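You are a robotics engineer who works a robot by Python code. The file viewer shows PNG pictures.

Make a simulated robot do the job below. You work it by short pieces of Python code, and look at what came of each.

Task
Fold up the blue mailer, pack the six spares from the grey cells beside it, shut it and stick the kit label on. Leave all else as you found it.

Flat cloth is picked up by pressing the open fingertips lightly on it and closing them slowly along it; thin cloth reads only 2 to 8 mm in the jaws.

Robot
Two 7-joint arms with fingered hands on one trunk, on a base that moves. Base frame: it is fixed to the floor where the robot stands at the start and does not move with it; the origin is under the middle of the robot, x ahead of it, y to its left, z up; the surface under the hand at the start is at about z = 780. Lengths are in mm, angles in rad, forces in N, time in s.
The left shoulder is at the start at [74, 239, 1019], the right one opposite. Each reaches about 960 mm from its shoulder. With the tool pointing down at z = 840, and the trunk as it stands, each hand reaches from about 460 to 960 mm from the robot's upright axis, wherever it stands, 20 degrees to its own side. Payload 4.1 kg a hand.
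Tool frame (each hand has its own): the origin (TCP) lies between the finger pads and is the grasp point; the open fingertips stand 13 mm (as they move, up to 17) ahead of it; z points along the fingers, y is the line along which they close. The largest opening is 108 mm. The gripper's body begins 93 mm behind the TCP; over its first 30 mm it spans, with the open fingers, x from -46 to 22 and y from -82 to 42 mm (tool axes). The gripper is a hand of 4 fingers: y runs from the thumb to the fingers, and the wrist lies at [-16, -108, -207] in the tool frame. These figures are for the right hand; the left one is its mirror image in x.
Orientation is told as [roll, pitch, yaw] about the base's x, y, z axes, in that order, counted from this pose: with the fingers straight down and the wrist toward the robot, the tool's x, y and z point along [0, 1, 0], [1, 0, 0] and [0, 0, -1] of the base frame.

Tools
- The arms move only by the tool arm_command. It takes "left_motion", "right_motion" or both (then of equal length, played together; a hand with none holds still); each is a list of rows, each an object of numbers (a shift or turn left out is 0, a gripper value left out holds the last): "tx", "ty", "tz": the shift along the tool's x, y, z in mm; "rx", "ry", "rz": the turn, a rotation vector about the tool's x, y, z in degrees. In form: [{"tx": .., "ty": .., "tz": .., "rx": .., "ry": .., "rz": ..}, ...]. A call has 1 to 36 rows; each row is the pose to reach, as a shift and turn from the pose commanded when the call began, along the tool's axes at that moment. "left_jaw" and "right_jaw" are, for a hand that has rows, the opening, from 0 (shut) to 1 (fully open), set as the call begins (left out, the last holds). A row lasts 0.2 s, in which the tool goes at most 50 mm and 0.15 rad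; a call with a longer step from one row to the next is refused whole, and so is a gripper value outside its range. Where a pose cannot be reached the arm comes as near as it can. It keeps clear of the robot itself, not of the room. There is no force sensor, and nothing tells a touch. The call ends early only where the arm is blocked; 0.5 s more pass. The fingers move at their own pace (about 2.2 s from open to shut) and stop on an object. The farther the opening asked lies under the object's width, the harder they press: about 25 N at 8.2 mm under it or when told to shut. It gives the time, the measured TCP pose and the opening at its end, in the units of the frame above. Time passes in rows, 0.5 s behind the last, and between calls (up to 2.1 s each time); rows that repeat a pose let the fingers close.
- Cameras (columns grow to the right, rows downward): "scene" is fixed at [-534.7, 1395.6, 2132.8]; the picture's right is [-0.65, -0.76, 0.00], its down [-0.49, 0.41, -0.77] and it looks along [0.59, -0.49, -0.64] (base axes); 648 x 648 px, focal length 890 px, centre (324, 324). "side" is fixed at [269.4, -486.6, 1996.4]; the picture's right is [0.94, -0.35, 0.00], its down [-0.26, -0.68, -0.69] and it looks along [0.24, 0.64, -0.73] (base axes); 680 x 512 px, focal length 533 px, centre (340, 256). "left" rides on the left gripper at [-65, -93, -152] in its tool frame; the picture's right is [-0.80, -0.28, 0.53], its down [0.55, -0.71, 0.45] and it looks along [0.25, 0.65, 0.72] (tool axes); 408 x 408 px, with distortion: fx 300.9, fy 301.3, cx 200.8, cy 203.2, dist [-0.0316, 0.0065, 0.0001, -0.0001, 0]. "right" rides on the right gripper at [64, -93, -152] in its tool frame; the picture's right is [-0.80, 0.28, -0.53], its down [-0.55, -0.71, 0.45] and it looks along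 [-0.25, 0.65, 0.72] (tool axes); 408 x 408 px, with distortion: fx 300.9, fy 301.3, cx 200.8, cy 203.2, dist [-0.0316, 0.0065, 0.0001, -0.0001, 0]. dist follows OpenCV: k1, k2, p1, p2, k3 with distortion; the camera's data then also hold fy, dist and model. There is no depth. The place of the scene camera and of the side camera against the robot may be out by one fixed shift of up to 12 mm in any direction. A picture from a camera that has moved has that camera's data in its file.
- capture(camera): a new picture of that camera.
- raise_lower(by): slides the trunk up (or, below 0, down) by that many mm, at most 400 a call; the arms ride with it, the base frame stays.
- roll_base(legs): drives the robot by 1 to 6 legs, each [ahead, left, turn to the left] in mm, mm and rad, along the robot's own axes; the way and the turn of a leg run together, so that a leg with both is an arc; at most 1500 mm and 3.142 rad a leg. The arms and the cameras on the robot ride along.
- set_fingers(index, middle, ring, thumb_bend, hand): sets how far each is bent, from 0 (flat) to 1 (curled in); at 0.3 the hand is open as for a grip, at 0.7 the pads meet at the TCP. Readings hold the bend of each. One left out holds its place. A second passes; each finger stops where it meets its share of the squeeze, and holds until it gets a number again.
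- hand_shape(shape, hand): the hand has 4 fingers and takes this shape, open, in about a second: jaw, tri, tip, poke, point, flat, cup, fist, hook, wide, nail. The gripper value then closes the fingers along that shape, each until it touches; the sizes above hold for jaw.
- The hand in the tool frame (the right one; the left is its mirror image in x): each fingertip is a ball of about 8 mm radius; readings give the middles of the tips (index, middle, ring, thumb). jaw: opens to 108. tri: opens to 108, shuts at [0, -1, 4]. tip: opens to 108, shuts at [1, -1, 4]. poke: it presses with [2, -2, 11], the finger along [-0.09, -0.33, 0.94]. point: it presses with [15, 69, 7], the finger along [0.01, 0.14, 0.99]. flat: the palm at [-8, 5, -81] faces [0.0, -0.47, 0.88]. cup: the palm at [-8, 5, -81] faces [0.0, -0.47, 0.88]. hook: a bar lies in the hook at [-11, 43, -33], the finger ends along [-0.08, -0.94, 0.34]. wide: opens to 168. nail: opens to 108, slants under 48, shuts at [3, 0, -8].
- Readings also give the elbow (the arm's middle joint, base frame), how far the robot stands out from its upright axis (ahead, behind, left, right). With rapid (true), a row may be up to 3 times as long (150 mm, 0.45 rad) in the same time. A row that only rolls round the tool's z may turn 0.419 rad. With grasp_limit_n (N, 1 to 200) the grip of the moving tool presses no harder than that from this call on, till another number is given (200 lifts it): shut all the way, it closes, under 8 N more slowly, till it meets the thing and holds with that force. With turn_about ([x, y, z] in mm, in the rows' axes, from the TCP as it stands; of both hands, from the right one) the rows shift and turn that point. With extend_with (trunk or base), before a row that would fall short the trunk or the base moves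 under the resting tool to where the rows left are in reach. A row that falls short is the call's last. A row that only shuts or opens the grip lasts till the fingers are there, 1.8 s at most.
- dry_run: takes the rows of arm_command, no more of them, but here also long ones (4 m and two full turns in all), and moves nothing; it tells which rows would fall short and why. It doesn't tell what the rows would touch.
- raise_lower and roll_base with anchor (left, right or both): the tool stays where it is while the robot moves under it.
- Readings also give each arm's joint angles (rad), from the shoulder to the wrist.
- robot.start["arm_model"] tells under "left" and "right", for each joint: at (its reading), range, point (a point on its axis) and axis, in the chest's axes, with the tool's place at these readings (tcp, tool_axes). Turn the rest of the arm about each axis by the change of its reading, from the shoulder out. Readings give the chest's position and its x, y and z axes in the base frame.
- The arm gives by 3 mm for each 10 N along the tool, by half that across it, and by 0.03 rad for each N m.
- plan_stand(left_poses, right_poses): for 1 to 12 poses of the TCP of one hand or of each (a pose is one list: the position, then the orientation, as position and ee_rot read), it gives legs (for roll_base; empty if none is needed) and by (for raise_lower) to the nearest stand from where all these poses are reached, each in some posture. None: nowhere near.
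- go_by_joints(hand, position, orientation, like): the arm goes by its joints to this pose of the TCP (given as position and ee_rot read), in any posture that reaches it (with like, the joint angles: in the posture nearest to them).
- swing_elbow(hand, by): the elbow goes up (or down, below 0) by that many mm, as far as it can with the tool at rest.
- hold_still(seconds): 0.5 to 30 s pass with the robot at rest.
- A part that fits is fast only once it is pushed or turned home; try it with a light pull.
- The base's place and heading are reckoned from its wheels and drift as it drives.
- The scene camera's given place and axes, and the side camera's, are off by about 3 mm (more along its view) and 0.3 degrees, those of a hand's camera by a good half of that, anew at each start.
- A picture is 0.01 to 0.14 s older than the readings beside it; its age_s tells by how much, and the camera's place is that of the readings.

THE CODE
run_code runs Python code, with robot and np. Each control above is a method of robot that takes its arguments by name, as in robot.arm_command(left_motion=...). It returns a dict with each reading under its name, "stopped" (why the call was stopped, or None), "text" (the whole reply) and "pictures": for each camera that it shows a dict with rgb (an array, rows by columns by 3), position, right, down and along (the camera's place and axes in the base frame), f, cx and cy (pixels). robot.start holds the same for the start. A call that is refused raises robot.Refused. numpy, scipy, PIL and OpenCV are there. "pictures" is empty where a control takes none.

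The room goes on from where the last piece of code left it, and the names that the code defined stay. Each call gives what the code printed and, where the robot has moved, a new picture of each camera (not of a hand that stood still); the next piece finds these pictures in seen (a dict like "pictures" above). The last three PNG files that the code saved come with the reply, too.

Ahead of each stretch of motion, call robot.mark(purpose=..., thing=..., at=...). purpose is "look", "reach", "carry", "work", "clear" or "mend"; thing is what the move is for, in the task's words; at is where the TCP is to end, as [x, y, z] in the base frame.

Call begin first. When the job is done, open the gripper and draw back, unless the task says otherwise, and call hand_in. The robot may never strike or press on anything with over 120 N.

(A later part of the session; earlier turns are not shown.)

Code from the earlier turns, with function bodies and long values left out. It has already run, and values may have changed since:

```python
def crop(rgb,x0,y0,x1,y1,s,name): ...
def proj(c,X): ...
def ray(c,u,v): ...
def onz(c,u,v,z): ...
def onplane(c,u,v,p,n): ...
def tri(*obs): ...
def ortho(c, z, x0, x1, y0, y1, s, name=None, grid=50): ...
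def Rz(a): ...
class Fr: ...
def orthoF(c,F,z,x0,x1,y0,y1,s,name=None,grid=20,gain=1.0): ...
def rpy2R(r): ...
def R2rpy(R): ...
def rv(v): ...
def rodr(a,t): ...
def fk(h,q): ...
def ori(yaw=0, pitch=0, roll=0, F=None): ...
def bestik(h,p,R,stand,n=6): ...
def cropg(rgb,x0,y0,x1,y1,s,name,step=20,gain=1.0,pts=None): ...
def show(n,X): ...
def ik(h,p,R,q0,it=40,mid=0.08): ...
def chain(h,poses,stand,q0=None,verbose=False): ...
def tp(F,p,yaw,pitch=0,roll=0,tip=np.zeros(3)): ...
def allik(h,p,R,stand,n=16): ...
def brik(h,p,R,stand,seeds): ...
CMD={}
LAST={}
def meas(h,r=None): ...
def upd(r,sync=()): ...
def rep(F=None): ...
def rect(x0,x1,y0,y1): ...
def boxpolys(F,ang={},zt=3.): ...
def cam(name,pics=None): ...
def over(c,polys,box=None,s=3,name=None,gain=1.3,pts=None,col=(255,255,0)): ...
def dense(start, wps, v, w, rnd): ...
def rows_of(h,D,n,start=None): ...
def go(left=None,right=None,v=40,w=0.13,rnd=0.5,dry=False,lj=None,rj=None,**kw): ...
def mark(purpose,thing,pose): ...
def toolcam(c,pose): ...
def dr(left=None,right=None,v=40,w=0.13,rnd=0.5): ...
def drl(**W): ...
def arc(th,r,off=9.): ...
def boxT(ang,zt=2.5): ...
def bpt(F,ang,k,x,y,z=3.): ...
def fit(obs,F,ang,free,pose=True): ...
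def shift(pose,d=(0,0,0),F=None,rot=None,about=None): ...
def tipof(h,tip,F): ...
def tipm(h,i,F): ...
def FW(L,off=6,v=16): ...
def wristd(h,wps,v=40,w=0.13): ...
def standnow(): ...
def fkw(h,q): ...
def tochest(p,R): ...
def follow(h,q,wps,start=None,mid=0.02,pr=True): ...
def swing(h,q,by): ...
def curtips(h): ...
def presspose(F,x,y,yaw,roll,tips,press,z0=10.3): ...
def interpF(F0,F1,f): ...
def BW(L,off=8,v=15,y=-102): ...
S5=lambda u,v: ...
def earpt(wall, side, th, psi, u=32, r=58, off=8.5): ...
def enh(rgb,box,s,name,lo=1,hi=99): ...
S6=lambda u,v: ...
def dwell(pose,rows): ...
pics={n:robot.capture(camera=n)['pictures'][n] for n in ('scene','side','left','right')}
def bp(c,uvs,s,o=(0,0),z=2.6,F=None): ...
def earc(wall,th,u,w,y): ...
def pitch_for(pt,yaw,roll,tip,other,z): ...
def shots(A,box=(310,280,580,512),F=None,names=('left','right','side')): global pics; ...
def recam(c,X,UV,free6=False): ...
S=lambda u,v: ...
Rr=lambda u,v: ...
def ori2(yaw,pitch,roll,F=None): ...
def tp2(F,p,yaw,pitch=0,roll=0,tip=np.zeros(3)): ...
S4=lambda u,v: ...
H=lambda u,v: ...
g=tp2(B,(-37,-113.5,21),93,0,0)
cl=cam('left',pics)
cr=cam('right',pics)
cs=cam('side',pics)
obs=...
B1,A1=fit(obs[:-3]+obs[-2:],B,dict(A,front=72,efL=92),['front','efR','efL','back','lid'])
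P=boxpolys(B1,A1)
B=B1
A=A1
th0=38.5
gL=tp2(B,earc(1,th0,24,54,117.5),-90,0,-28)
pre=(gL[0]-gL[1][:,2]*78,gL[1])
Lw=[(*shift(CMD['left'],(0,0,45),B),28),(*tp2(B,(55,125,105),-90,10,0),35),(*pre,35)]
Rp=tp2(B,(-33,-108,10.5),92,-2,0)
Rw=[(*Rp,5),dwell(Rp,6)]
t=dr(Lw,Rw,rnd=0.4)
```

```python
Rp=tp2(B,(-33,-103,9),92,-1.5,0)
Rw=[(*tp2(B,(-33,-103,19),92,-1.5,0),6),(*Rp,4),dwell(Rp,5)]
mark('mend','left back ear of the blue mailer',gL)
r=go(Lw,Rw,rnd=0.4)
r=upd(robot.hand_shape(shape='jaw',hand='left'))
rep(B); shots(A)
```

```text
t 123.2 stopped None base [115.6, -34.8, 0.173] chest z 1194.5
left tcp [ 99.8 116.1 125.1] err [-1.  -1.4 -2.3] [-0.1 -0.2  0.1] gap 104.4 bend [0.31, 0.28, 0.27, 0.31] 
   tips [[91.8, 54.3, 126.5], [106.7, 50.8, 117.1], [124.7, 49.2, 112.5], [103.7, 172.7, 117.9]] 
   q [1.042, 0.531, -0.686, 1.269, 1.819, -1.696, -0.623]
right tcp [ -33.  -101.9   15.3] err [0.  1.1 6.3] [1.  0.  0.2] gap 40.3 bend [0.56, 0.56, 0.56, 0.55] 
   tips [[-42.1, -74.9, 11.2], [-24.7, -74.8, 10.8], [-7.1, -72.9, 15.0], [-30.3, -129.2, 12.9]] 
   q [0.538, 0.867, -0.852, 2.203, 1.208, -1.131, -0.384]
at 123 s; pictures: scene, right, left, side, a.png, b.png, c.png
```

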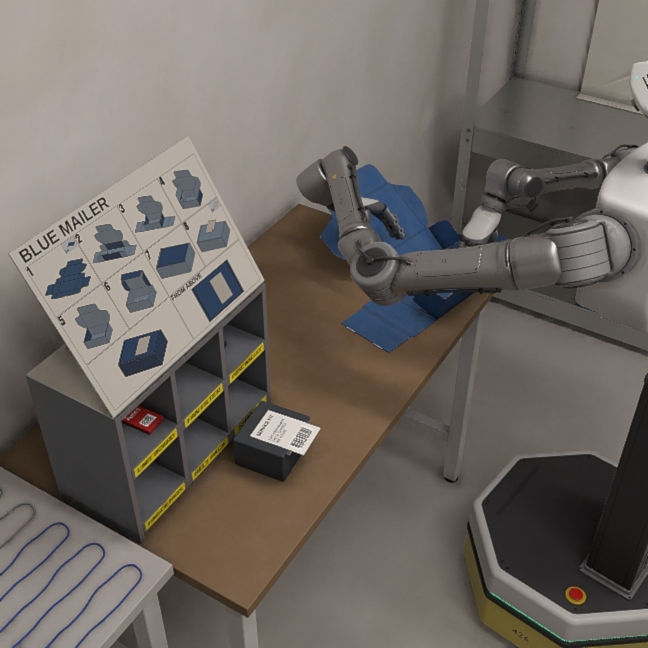

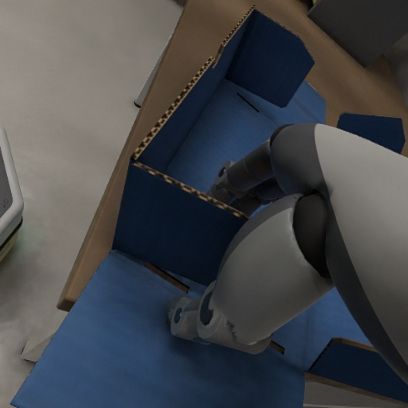

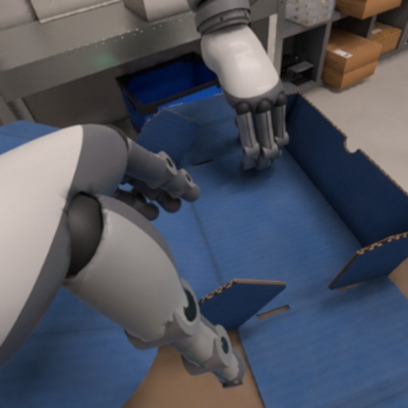

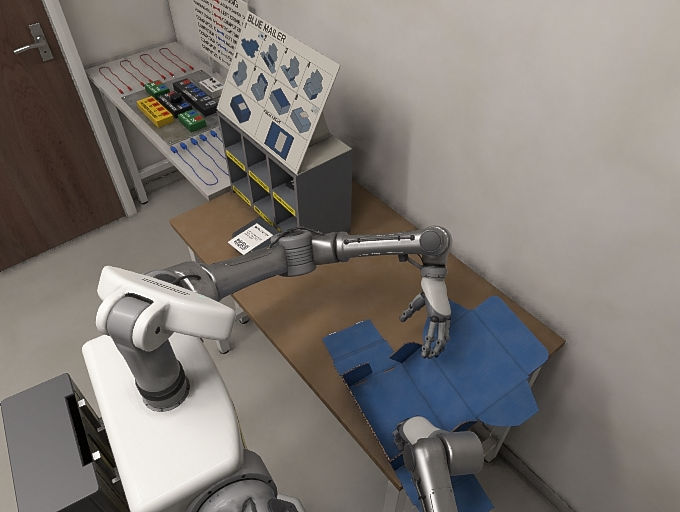

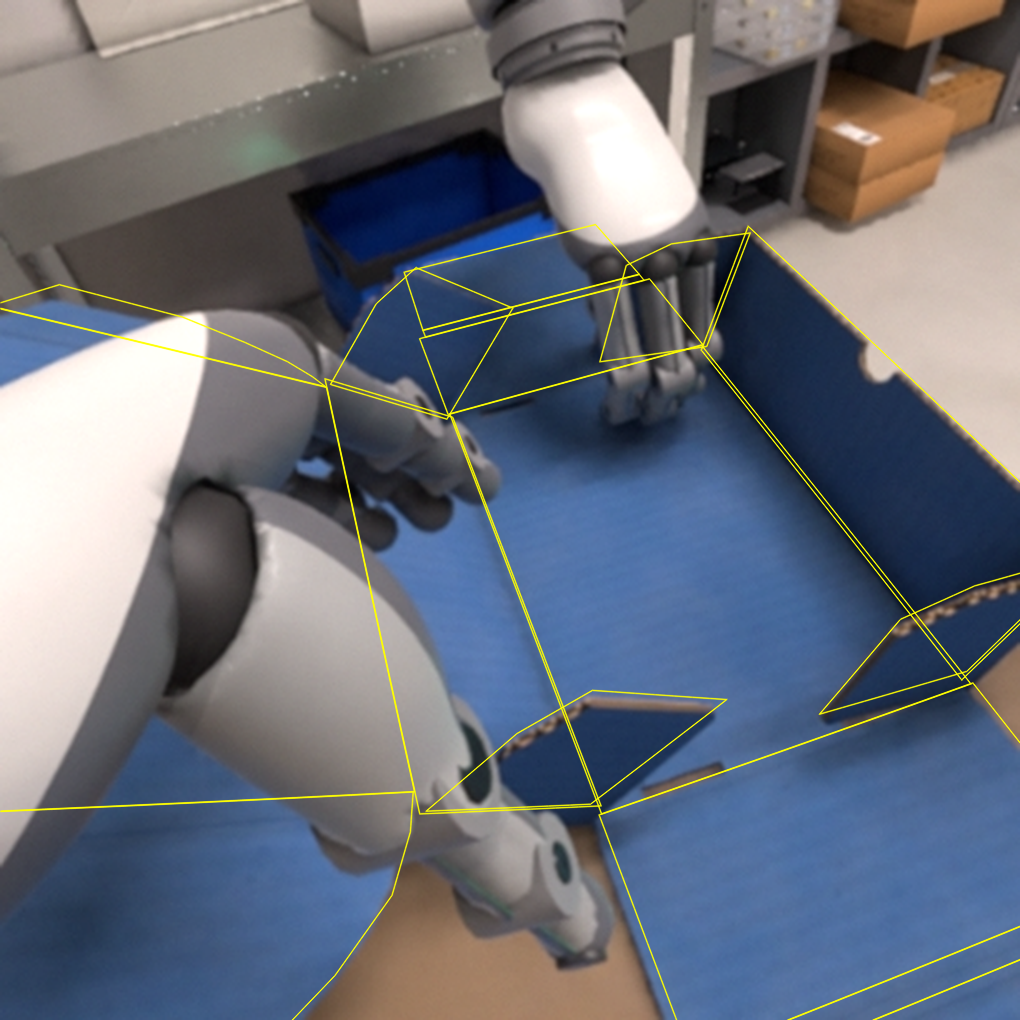

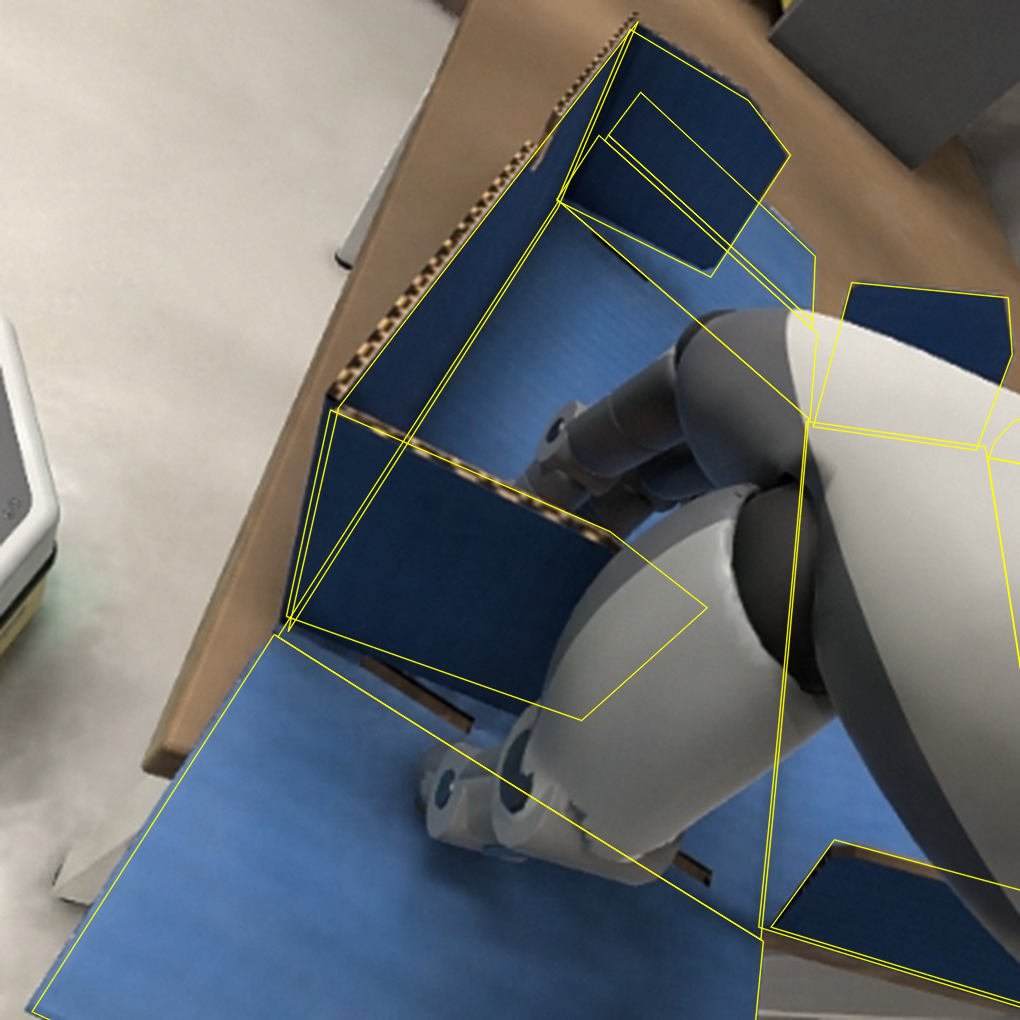

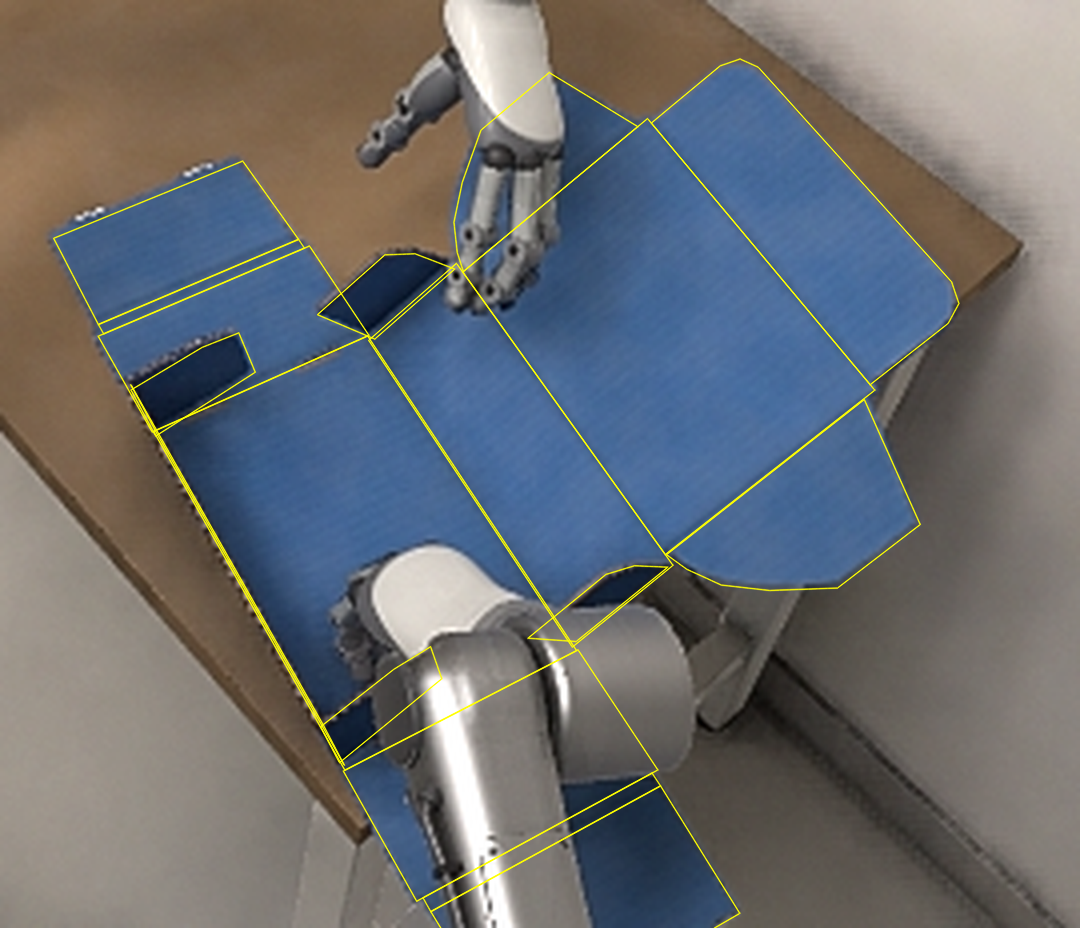

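```python
mark('reach','left back ear of the blue mailer',gL)
r=go([(*gL,26),dwell(gL,7)],None,rnd=0.3,lj=0.0)
print(LAST['r']['left_fingertips']); rep(B); shots(A)
```

```text
[[-9.0, 15.2, 5.3], [10.1, 19.8, 3.8], [28.3, 17.9, 0.5], [1.6, -23.7, 2.4]]
t 126.1 stopped None base [115.6, -34.8, 0.173] chest z 1194.5
left tcp [ 64.7 118.1  57.2] err [ 0.5  0.6 -1.3] [-0.1 -0.2  0.1] gap 26.3 bend [0.64, 0.62, 0.63, 0.57] 
   tips [[54.3, 102.8, 56.7], [71.9, 98.3, 49.1], [89.5, 100.2, 43.6], [64.9, 141.8, 54.3]] 
   q [0.904, 0.538, -0.716, 1.372, 1.756, -1.618, -0.646]
right tcp [ -32.2 -101.5   16.3] err [0.8 1.5 7.3] [1.  0.  0.1] gap 38.5 bend [0.55, 0.56, 0.56, 0.55] 
   tips [[-41.7, -73.6, 11.1], [-23.9, -73.5, 11.6], [-6.3, -72.5, 16.0], [-29.6, -128.8, 13.9]] 
   q [0.536, 0.867, -0.85, 2.204, 1.206, -1.131, -0.379]
at 127 s; pictures: scene, left, side, a.png, b.png, c.png
```

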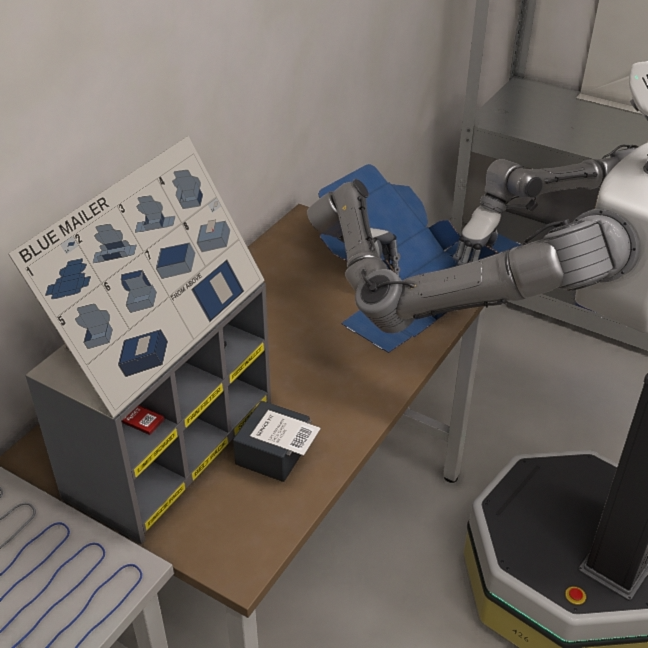

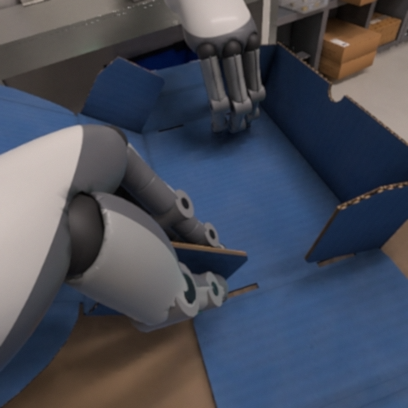

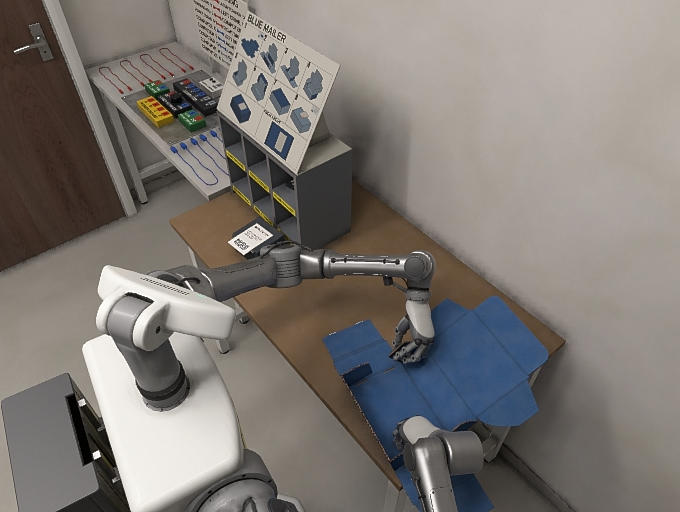

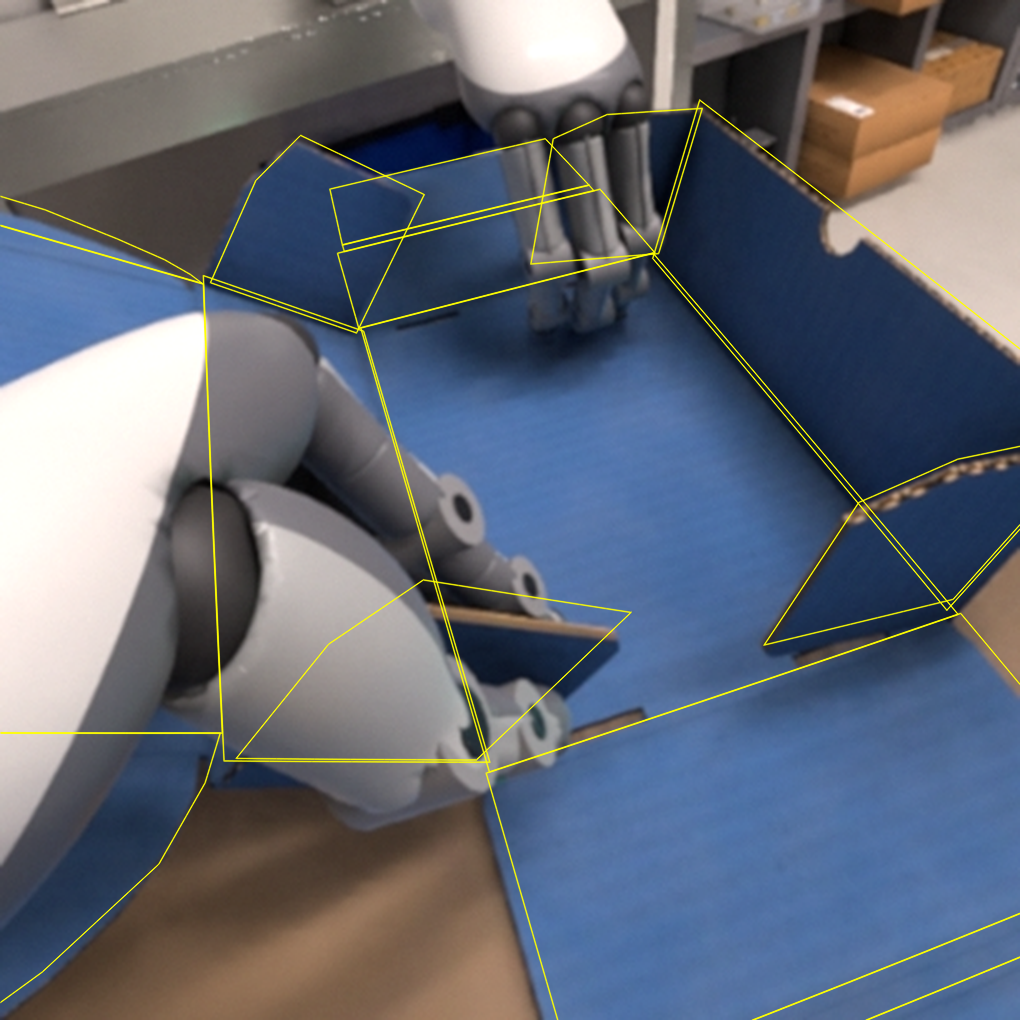

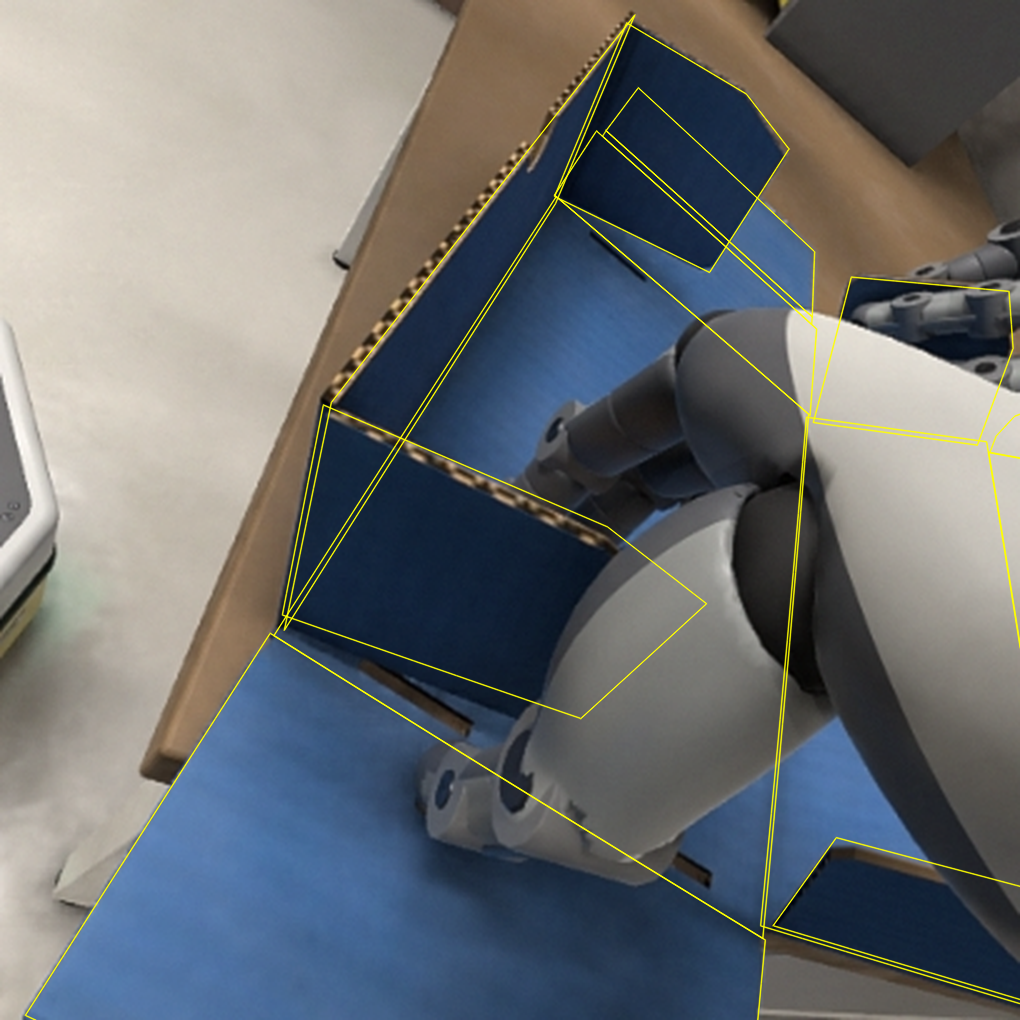

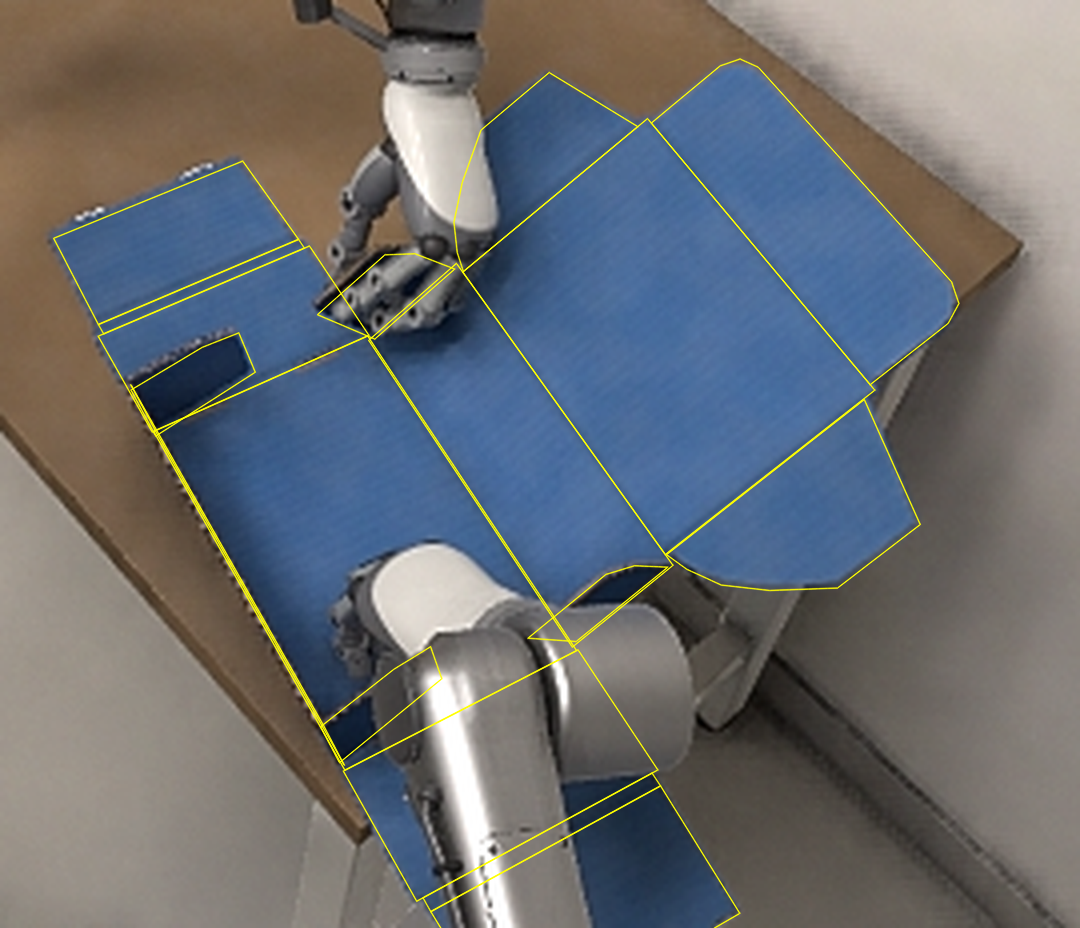

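```python
print(LAST['r']['text'][:900])
r=upd(robot.arm_command(left_motion=[dict(tx=0)],left_jaw=0.0,grasp_limit_n=200))
print(LAST['r']['left_fingertips']); rep(B)
```

```text
clock: 126.1
left_position: [674.0, 155.1, 837.2]
left_ee_rot: [-0.485, -0.001, -1.471]
left_finger_gap: 26.3
left_shape: jaw
left_bend: [0.64, 0.62, 0.63, 0.57]
left_fingertips: [[-9.0, 15.2, 5.3], [10.1, 19.8, 3.8], [28.3, 17.9, 0.5], [1.6, -23.7, 2.4]]
left_joint angles: [0.904, 0.538, -0.716, 1.372, 1.756, -1.618, -0.646]
left_elbow: [449.2, 392.8, 1015.5]
right_position: [599.1, -72.9, 796.3]
right_ee_rot: [0.0, 0.009, 1.705]
right_finger_gap: 38.5
right_shape: jaw
right_bend: [0.55, 0.56, 0.56, 0.55]
right_fingertips: [[8.5, 28.2, 4.9], [-9.3, 27.7, 4.5], [-27.0, 28.0, 0.0], [-1.7, -27.4, 2.6]]
right_joint angles: [0.536, 0.867, -0.85, 2.204, 1.206, -1.131, -0.379]
right_elbow: [466.4, -480.6, 986.0]
left joints allow a turn about the tool's z of: [0.873, -3.84]
trunk travel left (down, up): [-701.0, 239.0]
robot x, y, heading: [115.6, -34.8, 0.173]
stands out: [759.0, 289.0, 452.0
[[-9.2, 1.6, 3.7], [9.2, 3.7, 3.0], [27.6, 2.9, 1.4], [-0.3, -10.9, 3.0]]
t 127.5 stopped None base [115.6, -34.8, 0.173] chest z 1194.4
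left tcp [ 64.7 117.9  56.8] err [ 0.5  0.4 -1.7] [-0.2 -0.2  0.1] gap 0.1 bend [0.7, 0.71, 0.71, 0.68] 
   tips [[54.8, 116.3, 57.8], [71.4, 114.2, 49.9], [88.4, 115.0, 42.7], [63.0, 128.8, 54.3]] 
   q [0.904, 0.538, -0.716, 1.372, 1.756, -1.618, -0.648]
right tcp [ -31.3 -100.7   16.7] err [1.7 2.3 7.7] [ 1.   0.2 -0.1] gap 38.4 bend [0.55, 0.55, 0.56, 0.55] 
   tips [[-41.1, -74.4, 11.9], [-22.9, -72.4, 10.5], [-5.2, -71.8, 16.4], [-28.6, -128.0, 14.3]] 
   q [0.538, 0.867, -0.85, 2.203, 1.208, -1.131, -0.379]
at 128 s; pictures: scene, side
```

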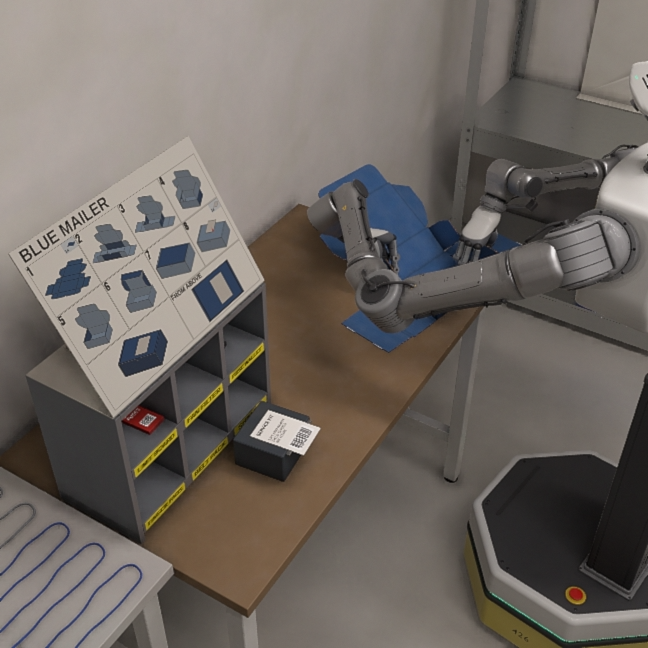

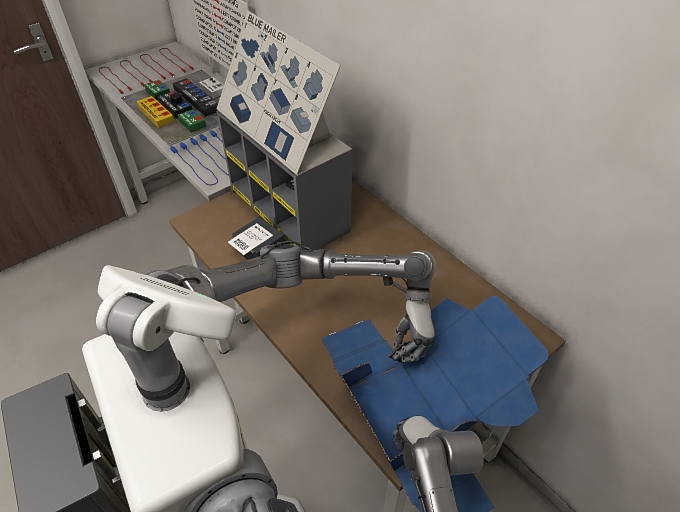

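```python
P0=CMD['left']; hp=B.w([79,117.5,1.3]); eu=np.array([np.cos(np.radians(th0)),0,np.sin(np.radians(th0))])
def wallpose(dth,dpsi,P0=P0):
    p=shift(P0,(0,0,0),B,rot=eu*dpsi,about=hp); return shift(p,(0,0,0),B,rot=(0,-dth,0),about=hp)
Lw=[(*wallpose(53*f,27*f),30) for f in np.linspace(0.1,1,10)]
Lw.append((*shift(Lw[-1][:2],(0,0,-6),B),3))
tips=np.array(LAST['r']['left_fingertips'])
for p,R,_ in Lw[::2]: print(B.l(p).round(1),B.l(p+tips@R.T).round(0).tolist(),'wrist',B.l(p+R@[16,-108,-207]).round(0),'cam',B.l(p+R@[-65,-93,-152]).round(0),'knuckle',B.l(p+R@[35,50,-40]).round(0))
print(wristd('left',Lw,w=0.09)); print(dr(Lw,None,rnd=0.4,w=0.09))
shots(None,names=('left',))
```

```text
[ 59.  115.   56.8] [[49.0, 113.0, 57.0], [66.0, 112.0, 50.0], [84.0, 113.0, 45.0], [57.0, 126.0, 55.0]] wrist [150. 220. 245.] cam [ 55. 202. 225.] knuckle [108.  66.  79.]
[ 49.5 109.9  51.9] [[40.0, 107.0, 50.0], [58.0, 108.0, 47.0], [76.0, 111.0, 45.0], [47.0, 121.0, 50.0]] wrist [ 97. 207. 259.] cam [  8. 185. 221.] knuckle [98. 63. 80.]
[ 41.6 104.9  45.2] [[33.0, 102.0, 42.0], [51.0, 104.0, 42.0], [69.0, 108.0, 43.0], [39.0, 116.0, 43.0]] wrist [ 42. 194. 262.] cam [-36. 167. 207.] knuckle [88. 60. 80.]
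[ 35.5 100.   37.3] [[28.0, 96.0, 32.0], [46.0, 100.0, 36.0], [63.0, 106.0, 40.0], [32.0, 111.0, 35.0]] wrist [-12. 180. 252.] cam [-76. 149. 183.] knuckle [79. 58. 78.]
[31.5 95.3 28.5] [[25.0, 91.0, 22.0], [42.0, 96.0, 29.0], [57.0, 103.0, 37.0], [28.0, 106.0, 26.0]] wrist [-62. 166. 231.] cam [-109.  131.  152.] knuckle [70. 56. 77.]
[30.3 93.  18. ] [[25.0, 88.0, 11.0], [41.0, 94.0, 19.0], [54.0, 102.0, 28.0], [26.0, 103.0, 15.0]] wrist [-84. 158. 211.] cam [-122.  121.  128.] knuckle [66. 56. 70.]
[650, 637, 615, 592, 570, 548, 526, 506, 487, 469, 453, 439, 428, 423, 424, 425, 425]
n=16 every row is in reach
at 128 s; pictures: scene, side, a.png
```

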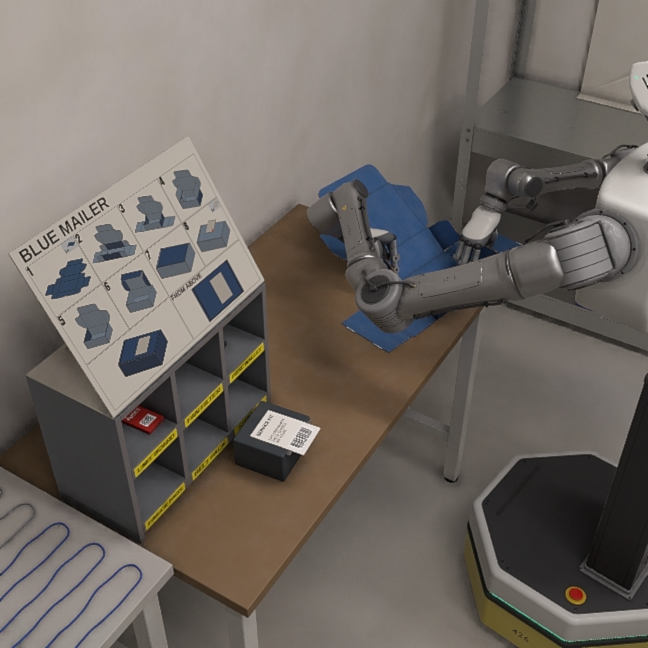

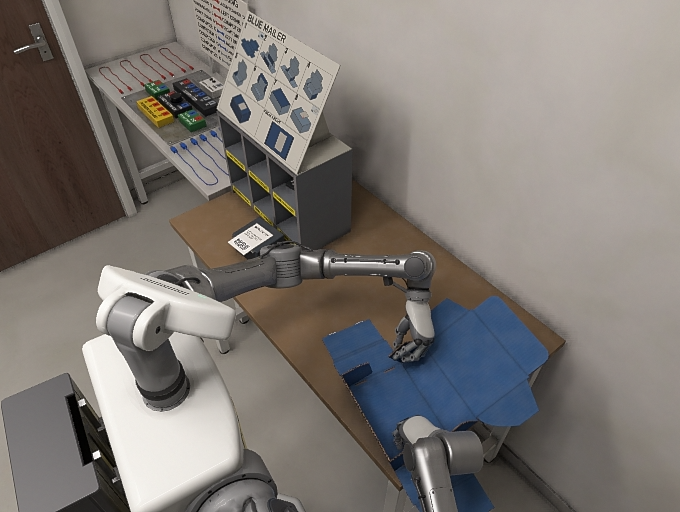

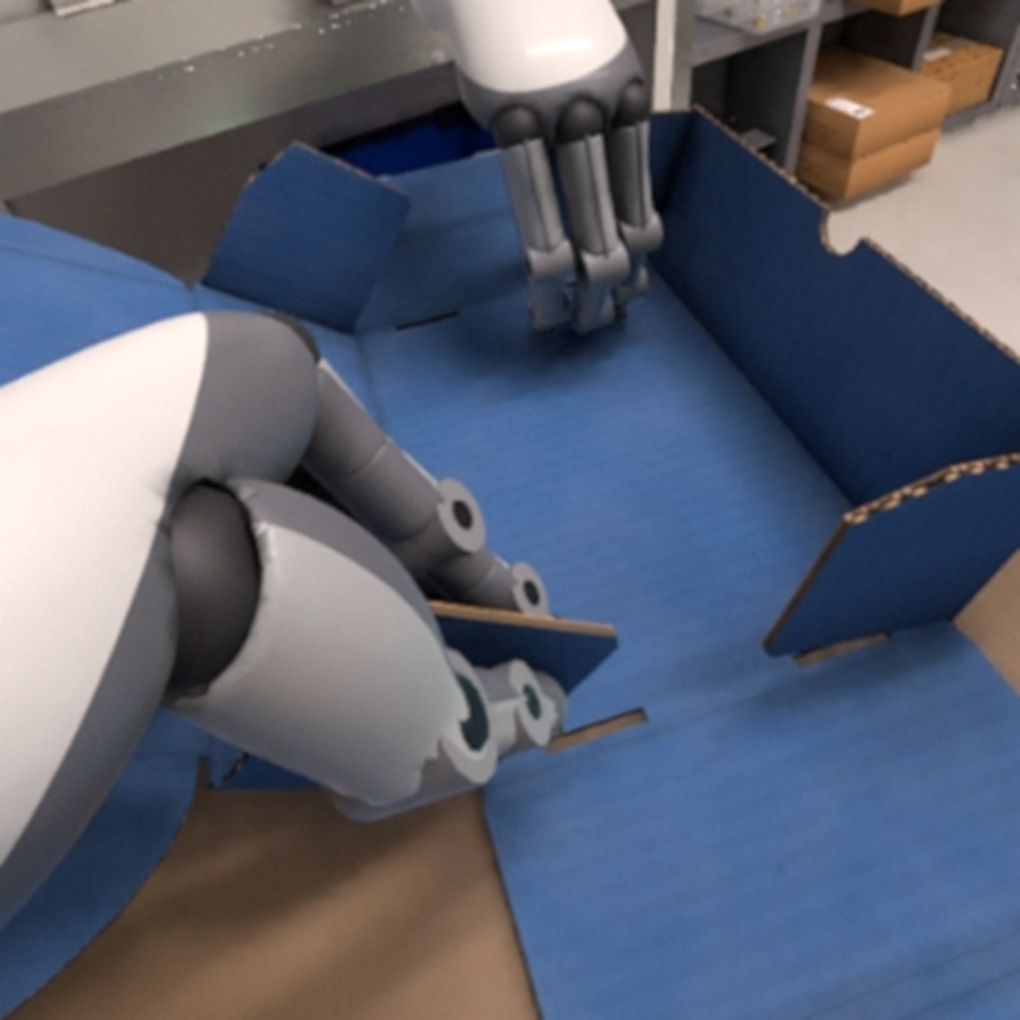

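```python
def wp2(f):
    p=wallpose(53*f,18*f); sl=max(0,(f-0.7)/0.3)*8
    return p[0], p[1]@rv([0,np.radians(sl),0]) if False else shift(p,(0,0,0),None,rot=-p[1][:,1]*sl)[1]
Lw=[(*wp2(f),30) for f in np.linspace(0.1,1,10)]
Lw.append((*shift(Lw[-1][:2],(0,0,-6),B),3))
for p,R,_ in Lw[-3:]: print(B.l(p).round(1),B.l(p+tips@R.T).round(0).tolist(),'z',(R[:,2]@B.R).round(2),'thumb',B.l(p+np.array([[-8,-50,-95],[0,-38,-48]])@R.T).round(0).tolist(),'knuckle',B.l(p+R@[35,50,-40]).round(0))
print((wallpose(53,18)[1][:,2]@B.R).round(2))
```

```text
[ 28.8 102.4  28.7] [[22.0, 99.0, 23.0], [39.0, 102.0, 28.0], [56.0, 107.0, 34.0], [26.0, 113.0, 26.0]] z [ 0.24  0.09 -0.97] thumb [[-15.0, 140.0, 120.0], [7.0, 135.0, 76.0]] knuckle [66. 60. 75.]
[ 27.  100.8  23.9] [[20.0, 97.0, 18.0], [37.0, 100.0, 24.0], [53.0, 106.0, 31.0], [24.0, 111.0, 21.0]] z [ 0.28  0.08 -0.96] thumb [[-22.0, 138.0, 112.0], [2.0, 133.0, 70.0]] knuckle [63. 60. 73.]
[ 27.  100.8  17.9] [[20.0, 97.0, 12.0], [37.0, 100.0, 18.0], [53.0, 106.0, 25.0], [24.0, 111.0, 15.0]] z [ 0.28  0.08 -0.96] thumb [[-22.0, 138.0, 106.0], [2.0, 133.0, 64.0]] knuckle [63. 60. 67.]
[ 0.4   0.12 -0.91]
at 128 s; pictures: none, as the robot has not moved
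```

```python
mark('work','back wall of the blue mailer',Lw[-1])
r=go(Lw,None,rnd=0.4,w=0.085)
print(LAST['r']['left_fingertips']); rep(B)
A.update(back=91,ebL=103,lid=-5)
shots(A,names=('left','right','side'))
```

```text
[[-9.2, 1.6, 3.7], [10.4, 3.3, 3.5], [28.0, 1.8, 0.9], [-0.3, -10.9, 3.0]]
t 131.0 stopped None base [115.5, -34.8, 0.173] chest z 1193.7
left tcp [ 25.1 100.9  22.6] err [-1.9  0.1  4.7] [ 0.2 -0.9 -0.2] gap 0.1 bend [0.7, 0.71, 0.72, 0.68] 
   tips [[18.3, 97.0, 16.3], [36.6, 101.1, 22.5], [51.3, 107.5, 30.3], [22.4, 111.4, 19.5]] 
   q [0.469, 0.661, -0.838, 2.155, 0.656, -1.141, -0.237]
right tcp [ -33.4 -101.2   15.8] err [-0.4  1.8  6.8] [0.9 0.1 0.1] gap 39.2 bend [0.56, 0.56, 0.56, 0.55] 
   tips [[-43.1, -75.2, 11.4], [-24.4, -74.1, 11.9], [-7.5, -72.2, 15.5], [-30.7, -128.5, 13.5]] 
   q [0.538, 0.866, -0.852, 2.199, 1.211, -1.131, -0.384]
at 131 s; pictures: scene, left, side, a.png, b.png, c.png
```

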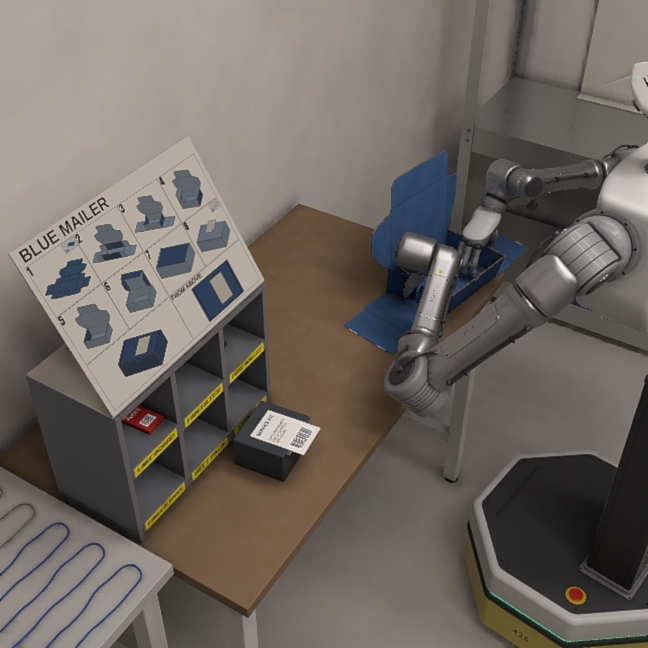

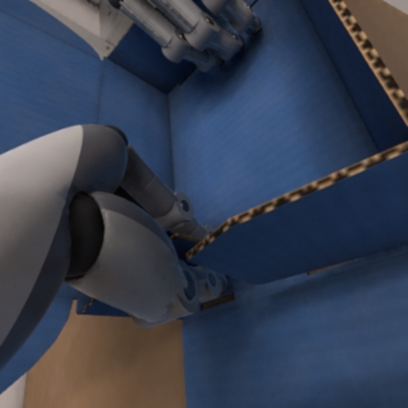

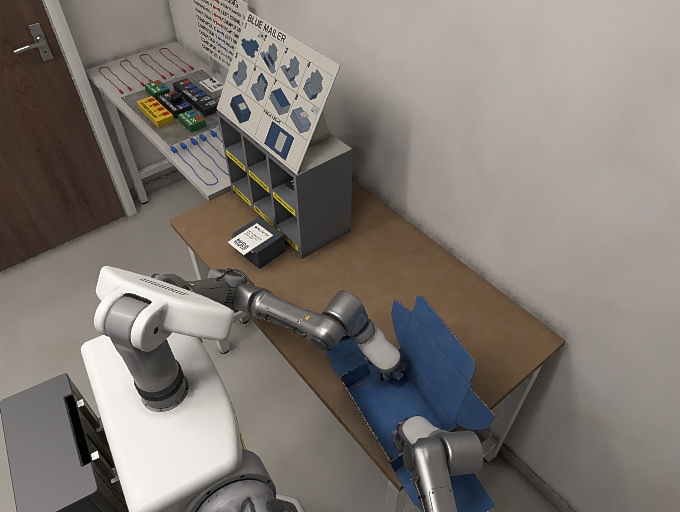

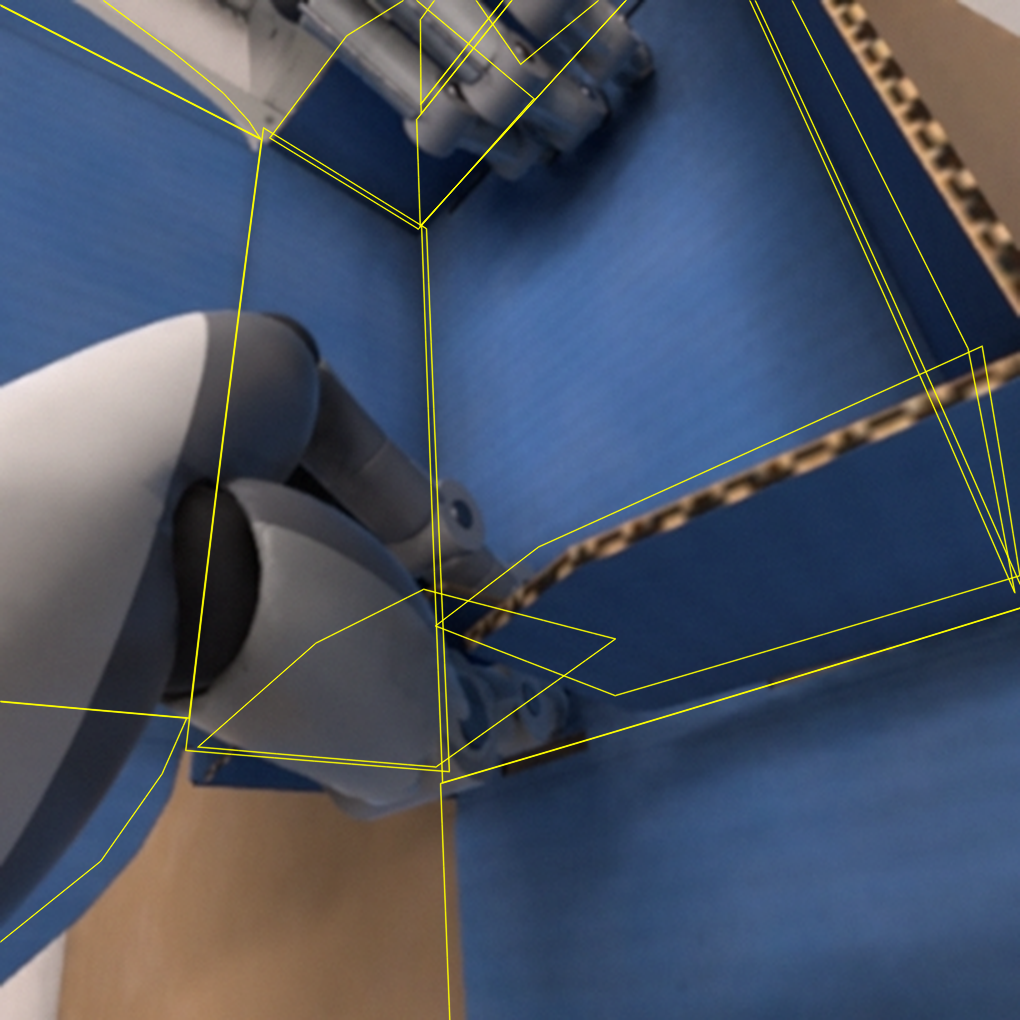

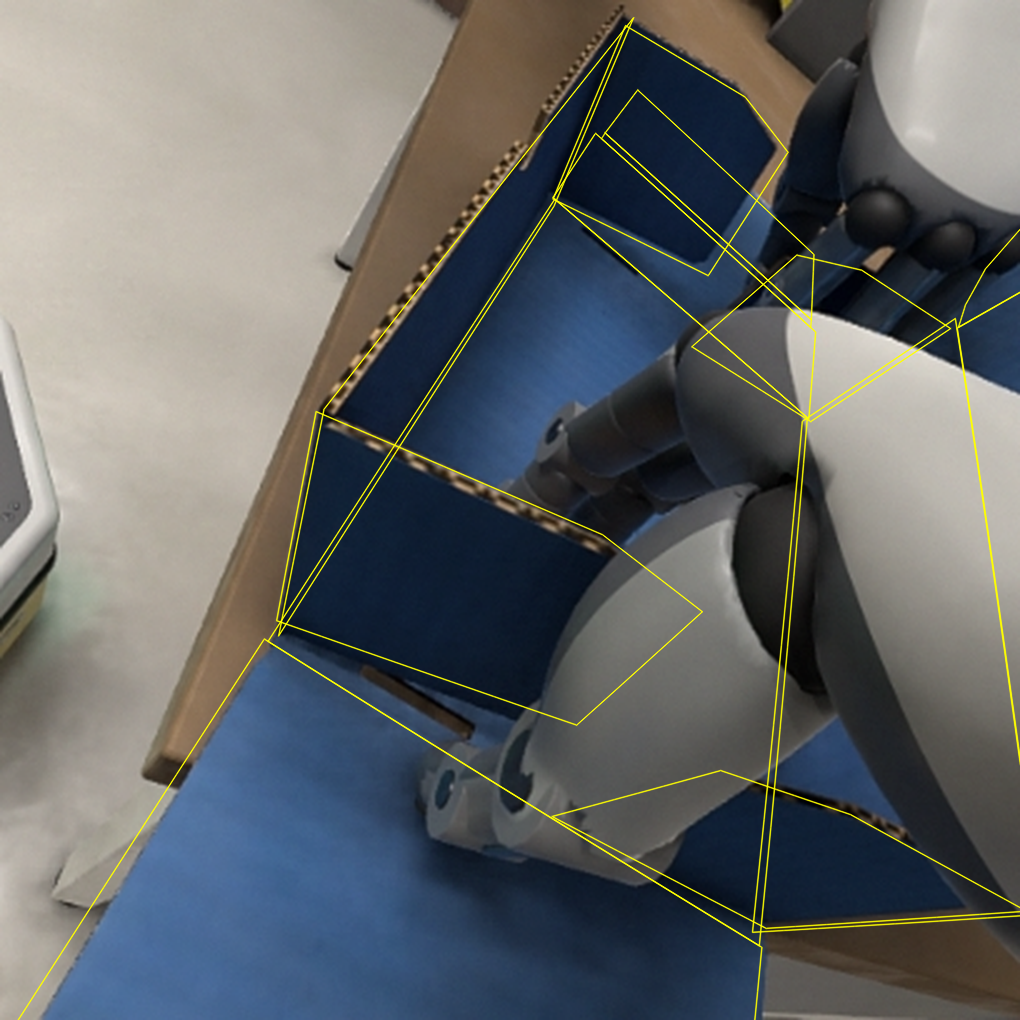

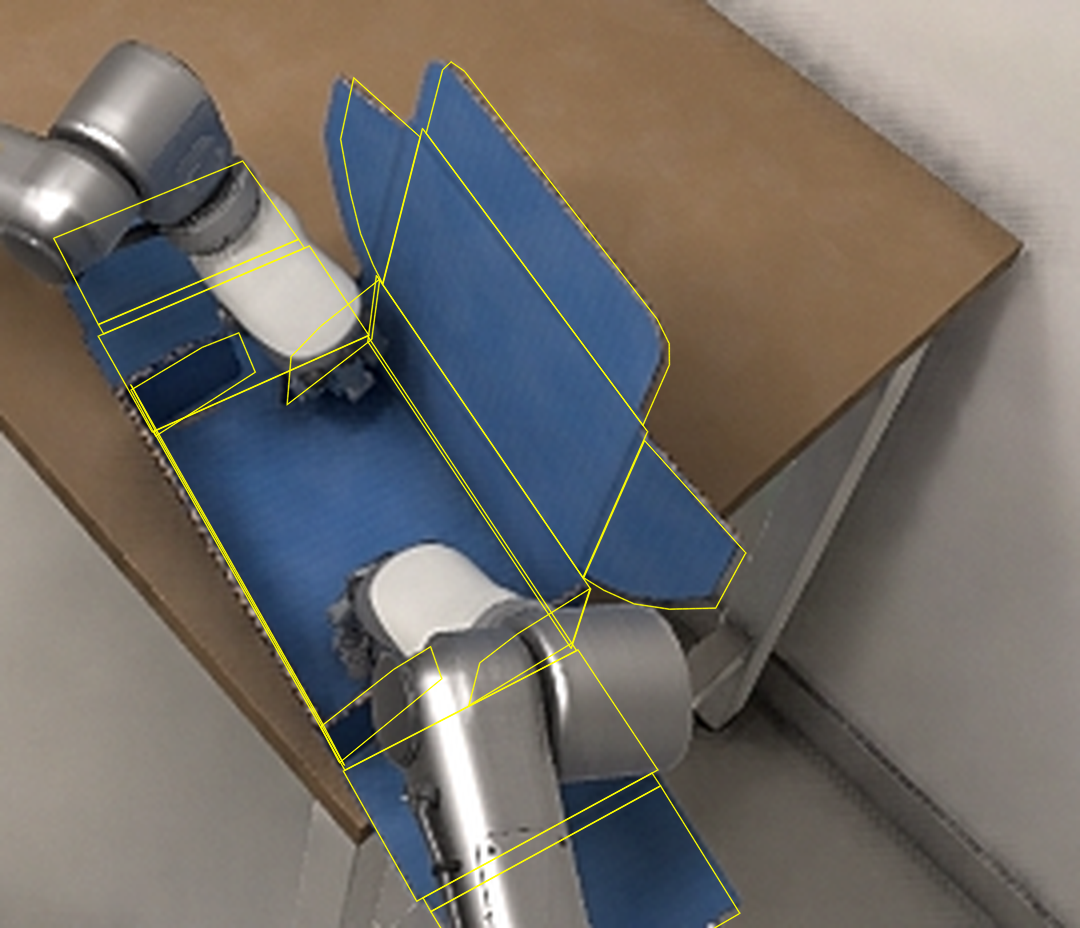

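```python
cl=cam('left',pics);cr=cam('right',pics);cs=cam('side',pics);cc=cam('scene',pics)
obs=[(cr,'floor',(-26,-113),H(470,731)),(cr,'floor',(-58,-113),H(362,669)),(cr,'outR',(-80,-119.5),H(278,637)),(cr,'outR',(80,-119.5),H(767,938)),
(cr,'front',(-157,116.5,1.3),H(620,10)),(cr,'front',(-157,-116.5,1.3),H(330,414)),(cr,'efL',(-82.5,190,1.3),H(698,263)),
(cs,'front',(-157,116.5,1.3),S4(125,388)),(cs,'lid',(312,109),S4(413,125)),(cs,'flL',(282,178.5),S4(338,78)),(cs,'lid',(312,-109),S4(641,428)),(cs,'back',(157.5,-116.5),S4(583,586)),(cs,'flR',(282,-178.5),S4(741,548)),
(cr,'ebR',(151,-167,1.3),H(850,806)),(cr,'efR',(-151,-167,1.3),H(598,545))]
B1,A1=fit(obs,B,A,['front','efL','efR','back','lid','ebR','flR'])
P=boxpolys(B1,A1)
over(cl,P,None,2.5,'a.png');over(cr,P,None,2.5,'b.png');over(cc,P,(330,130,540,370),5,'c.png');
```

```text
Fr(620.0,33.0,6.85,780.0) {'front': 76.1, 'efL': 85.9, 'efR': 97.6, 'back': 91.9, 'flR': -16.8, 'lid': -5.6, 'ebR': 88.1, 'flL': 0.0, 'ebL': 103.0, 'tuck': 0.0} res [-0.0, 0.5, 0.2, -0.6, -2.5, 1.4, -0.2, -0.7, 1.2, -0.3, -1.3, -0.4, 0.6, 0.1, -0.4, -0.1, -0.9, 0.7, 1.0, -0.3, 0.1, -0.7, 1.4, -1.0, -0.4, -0.4, -0.6, 0.0, 3.2, 0.2]
at 131 s; pictures: a.png, b.png, c.png
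```

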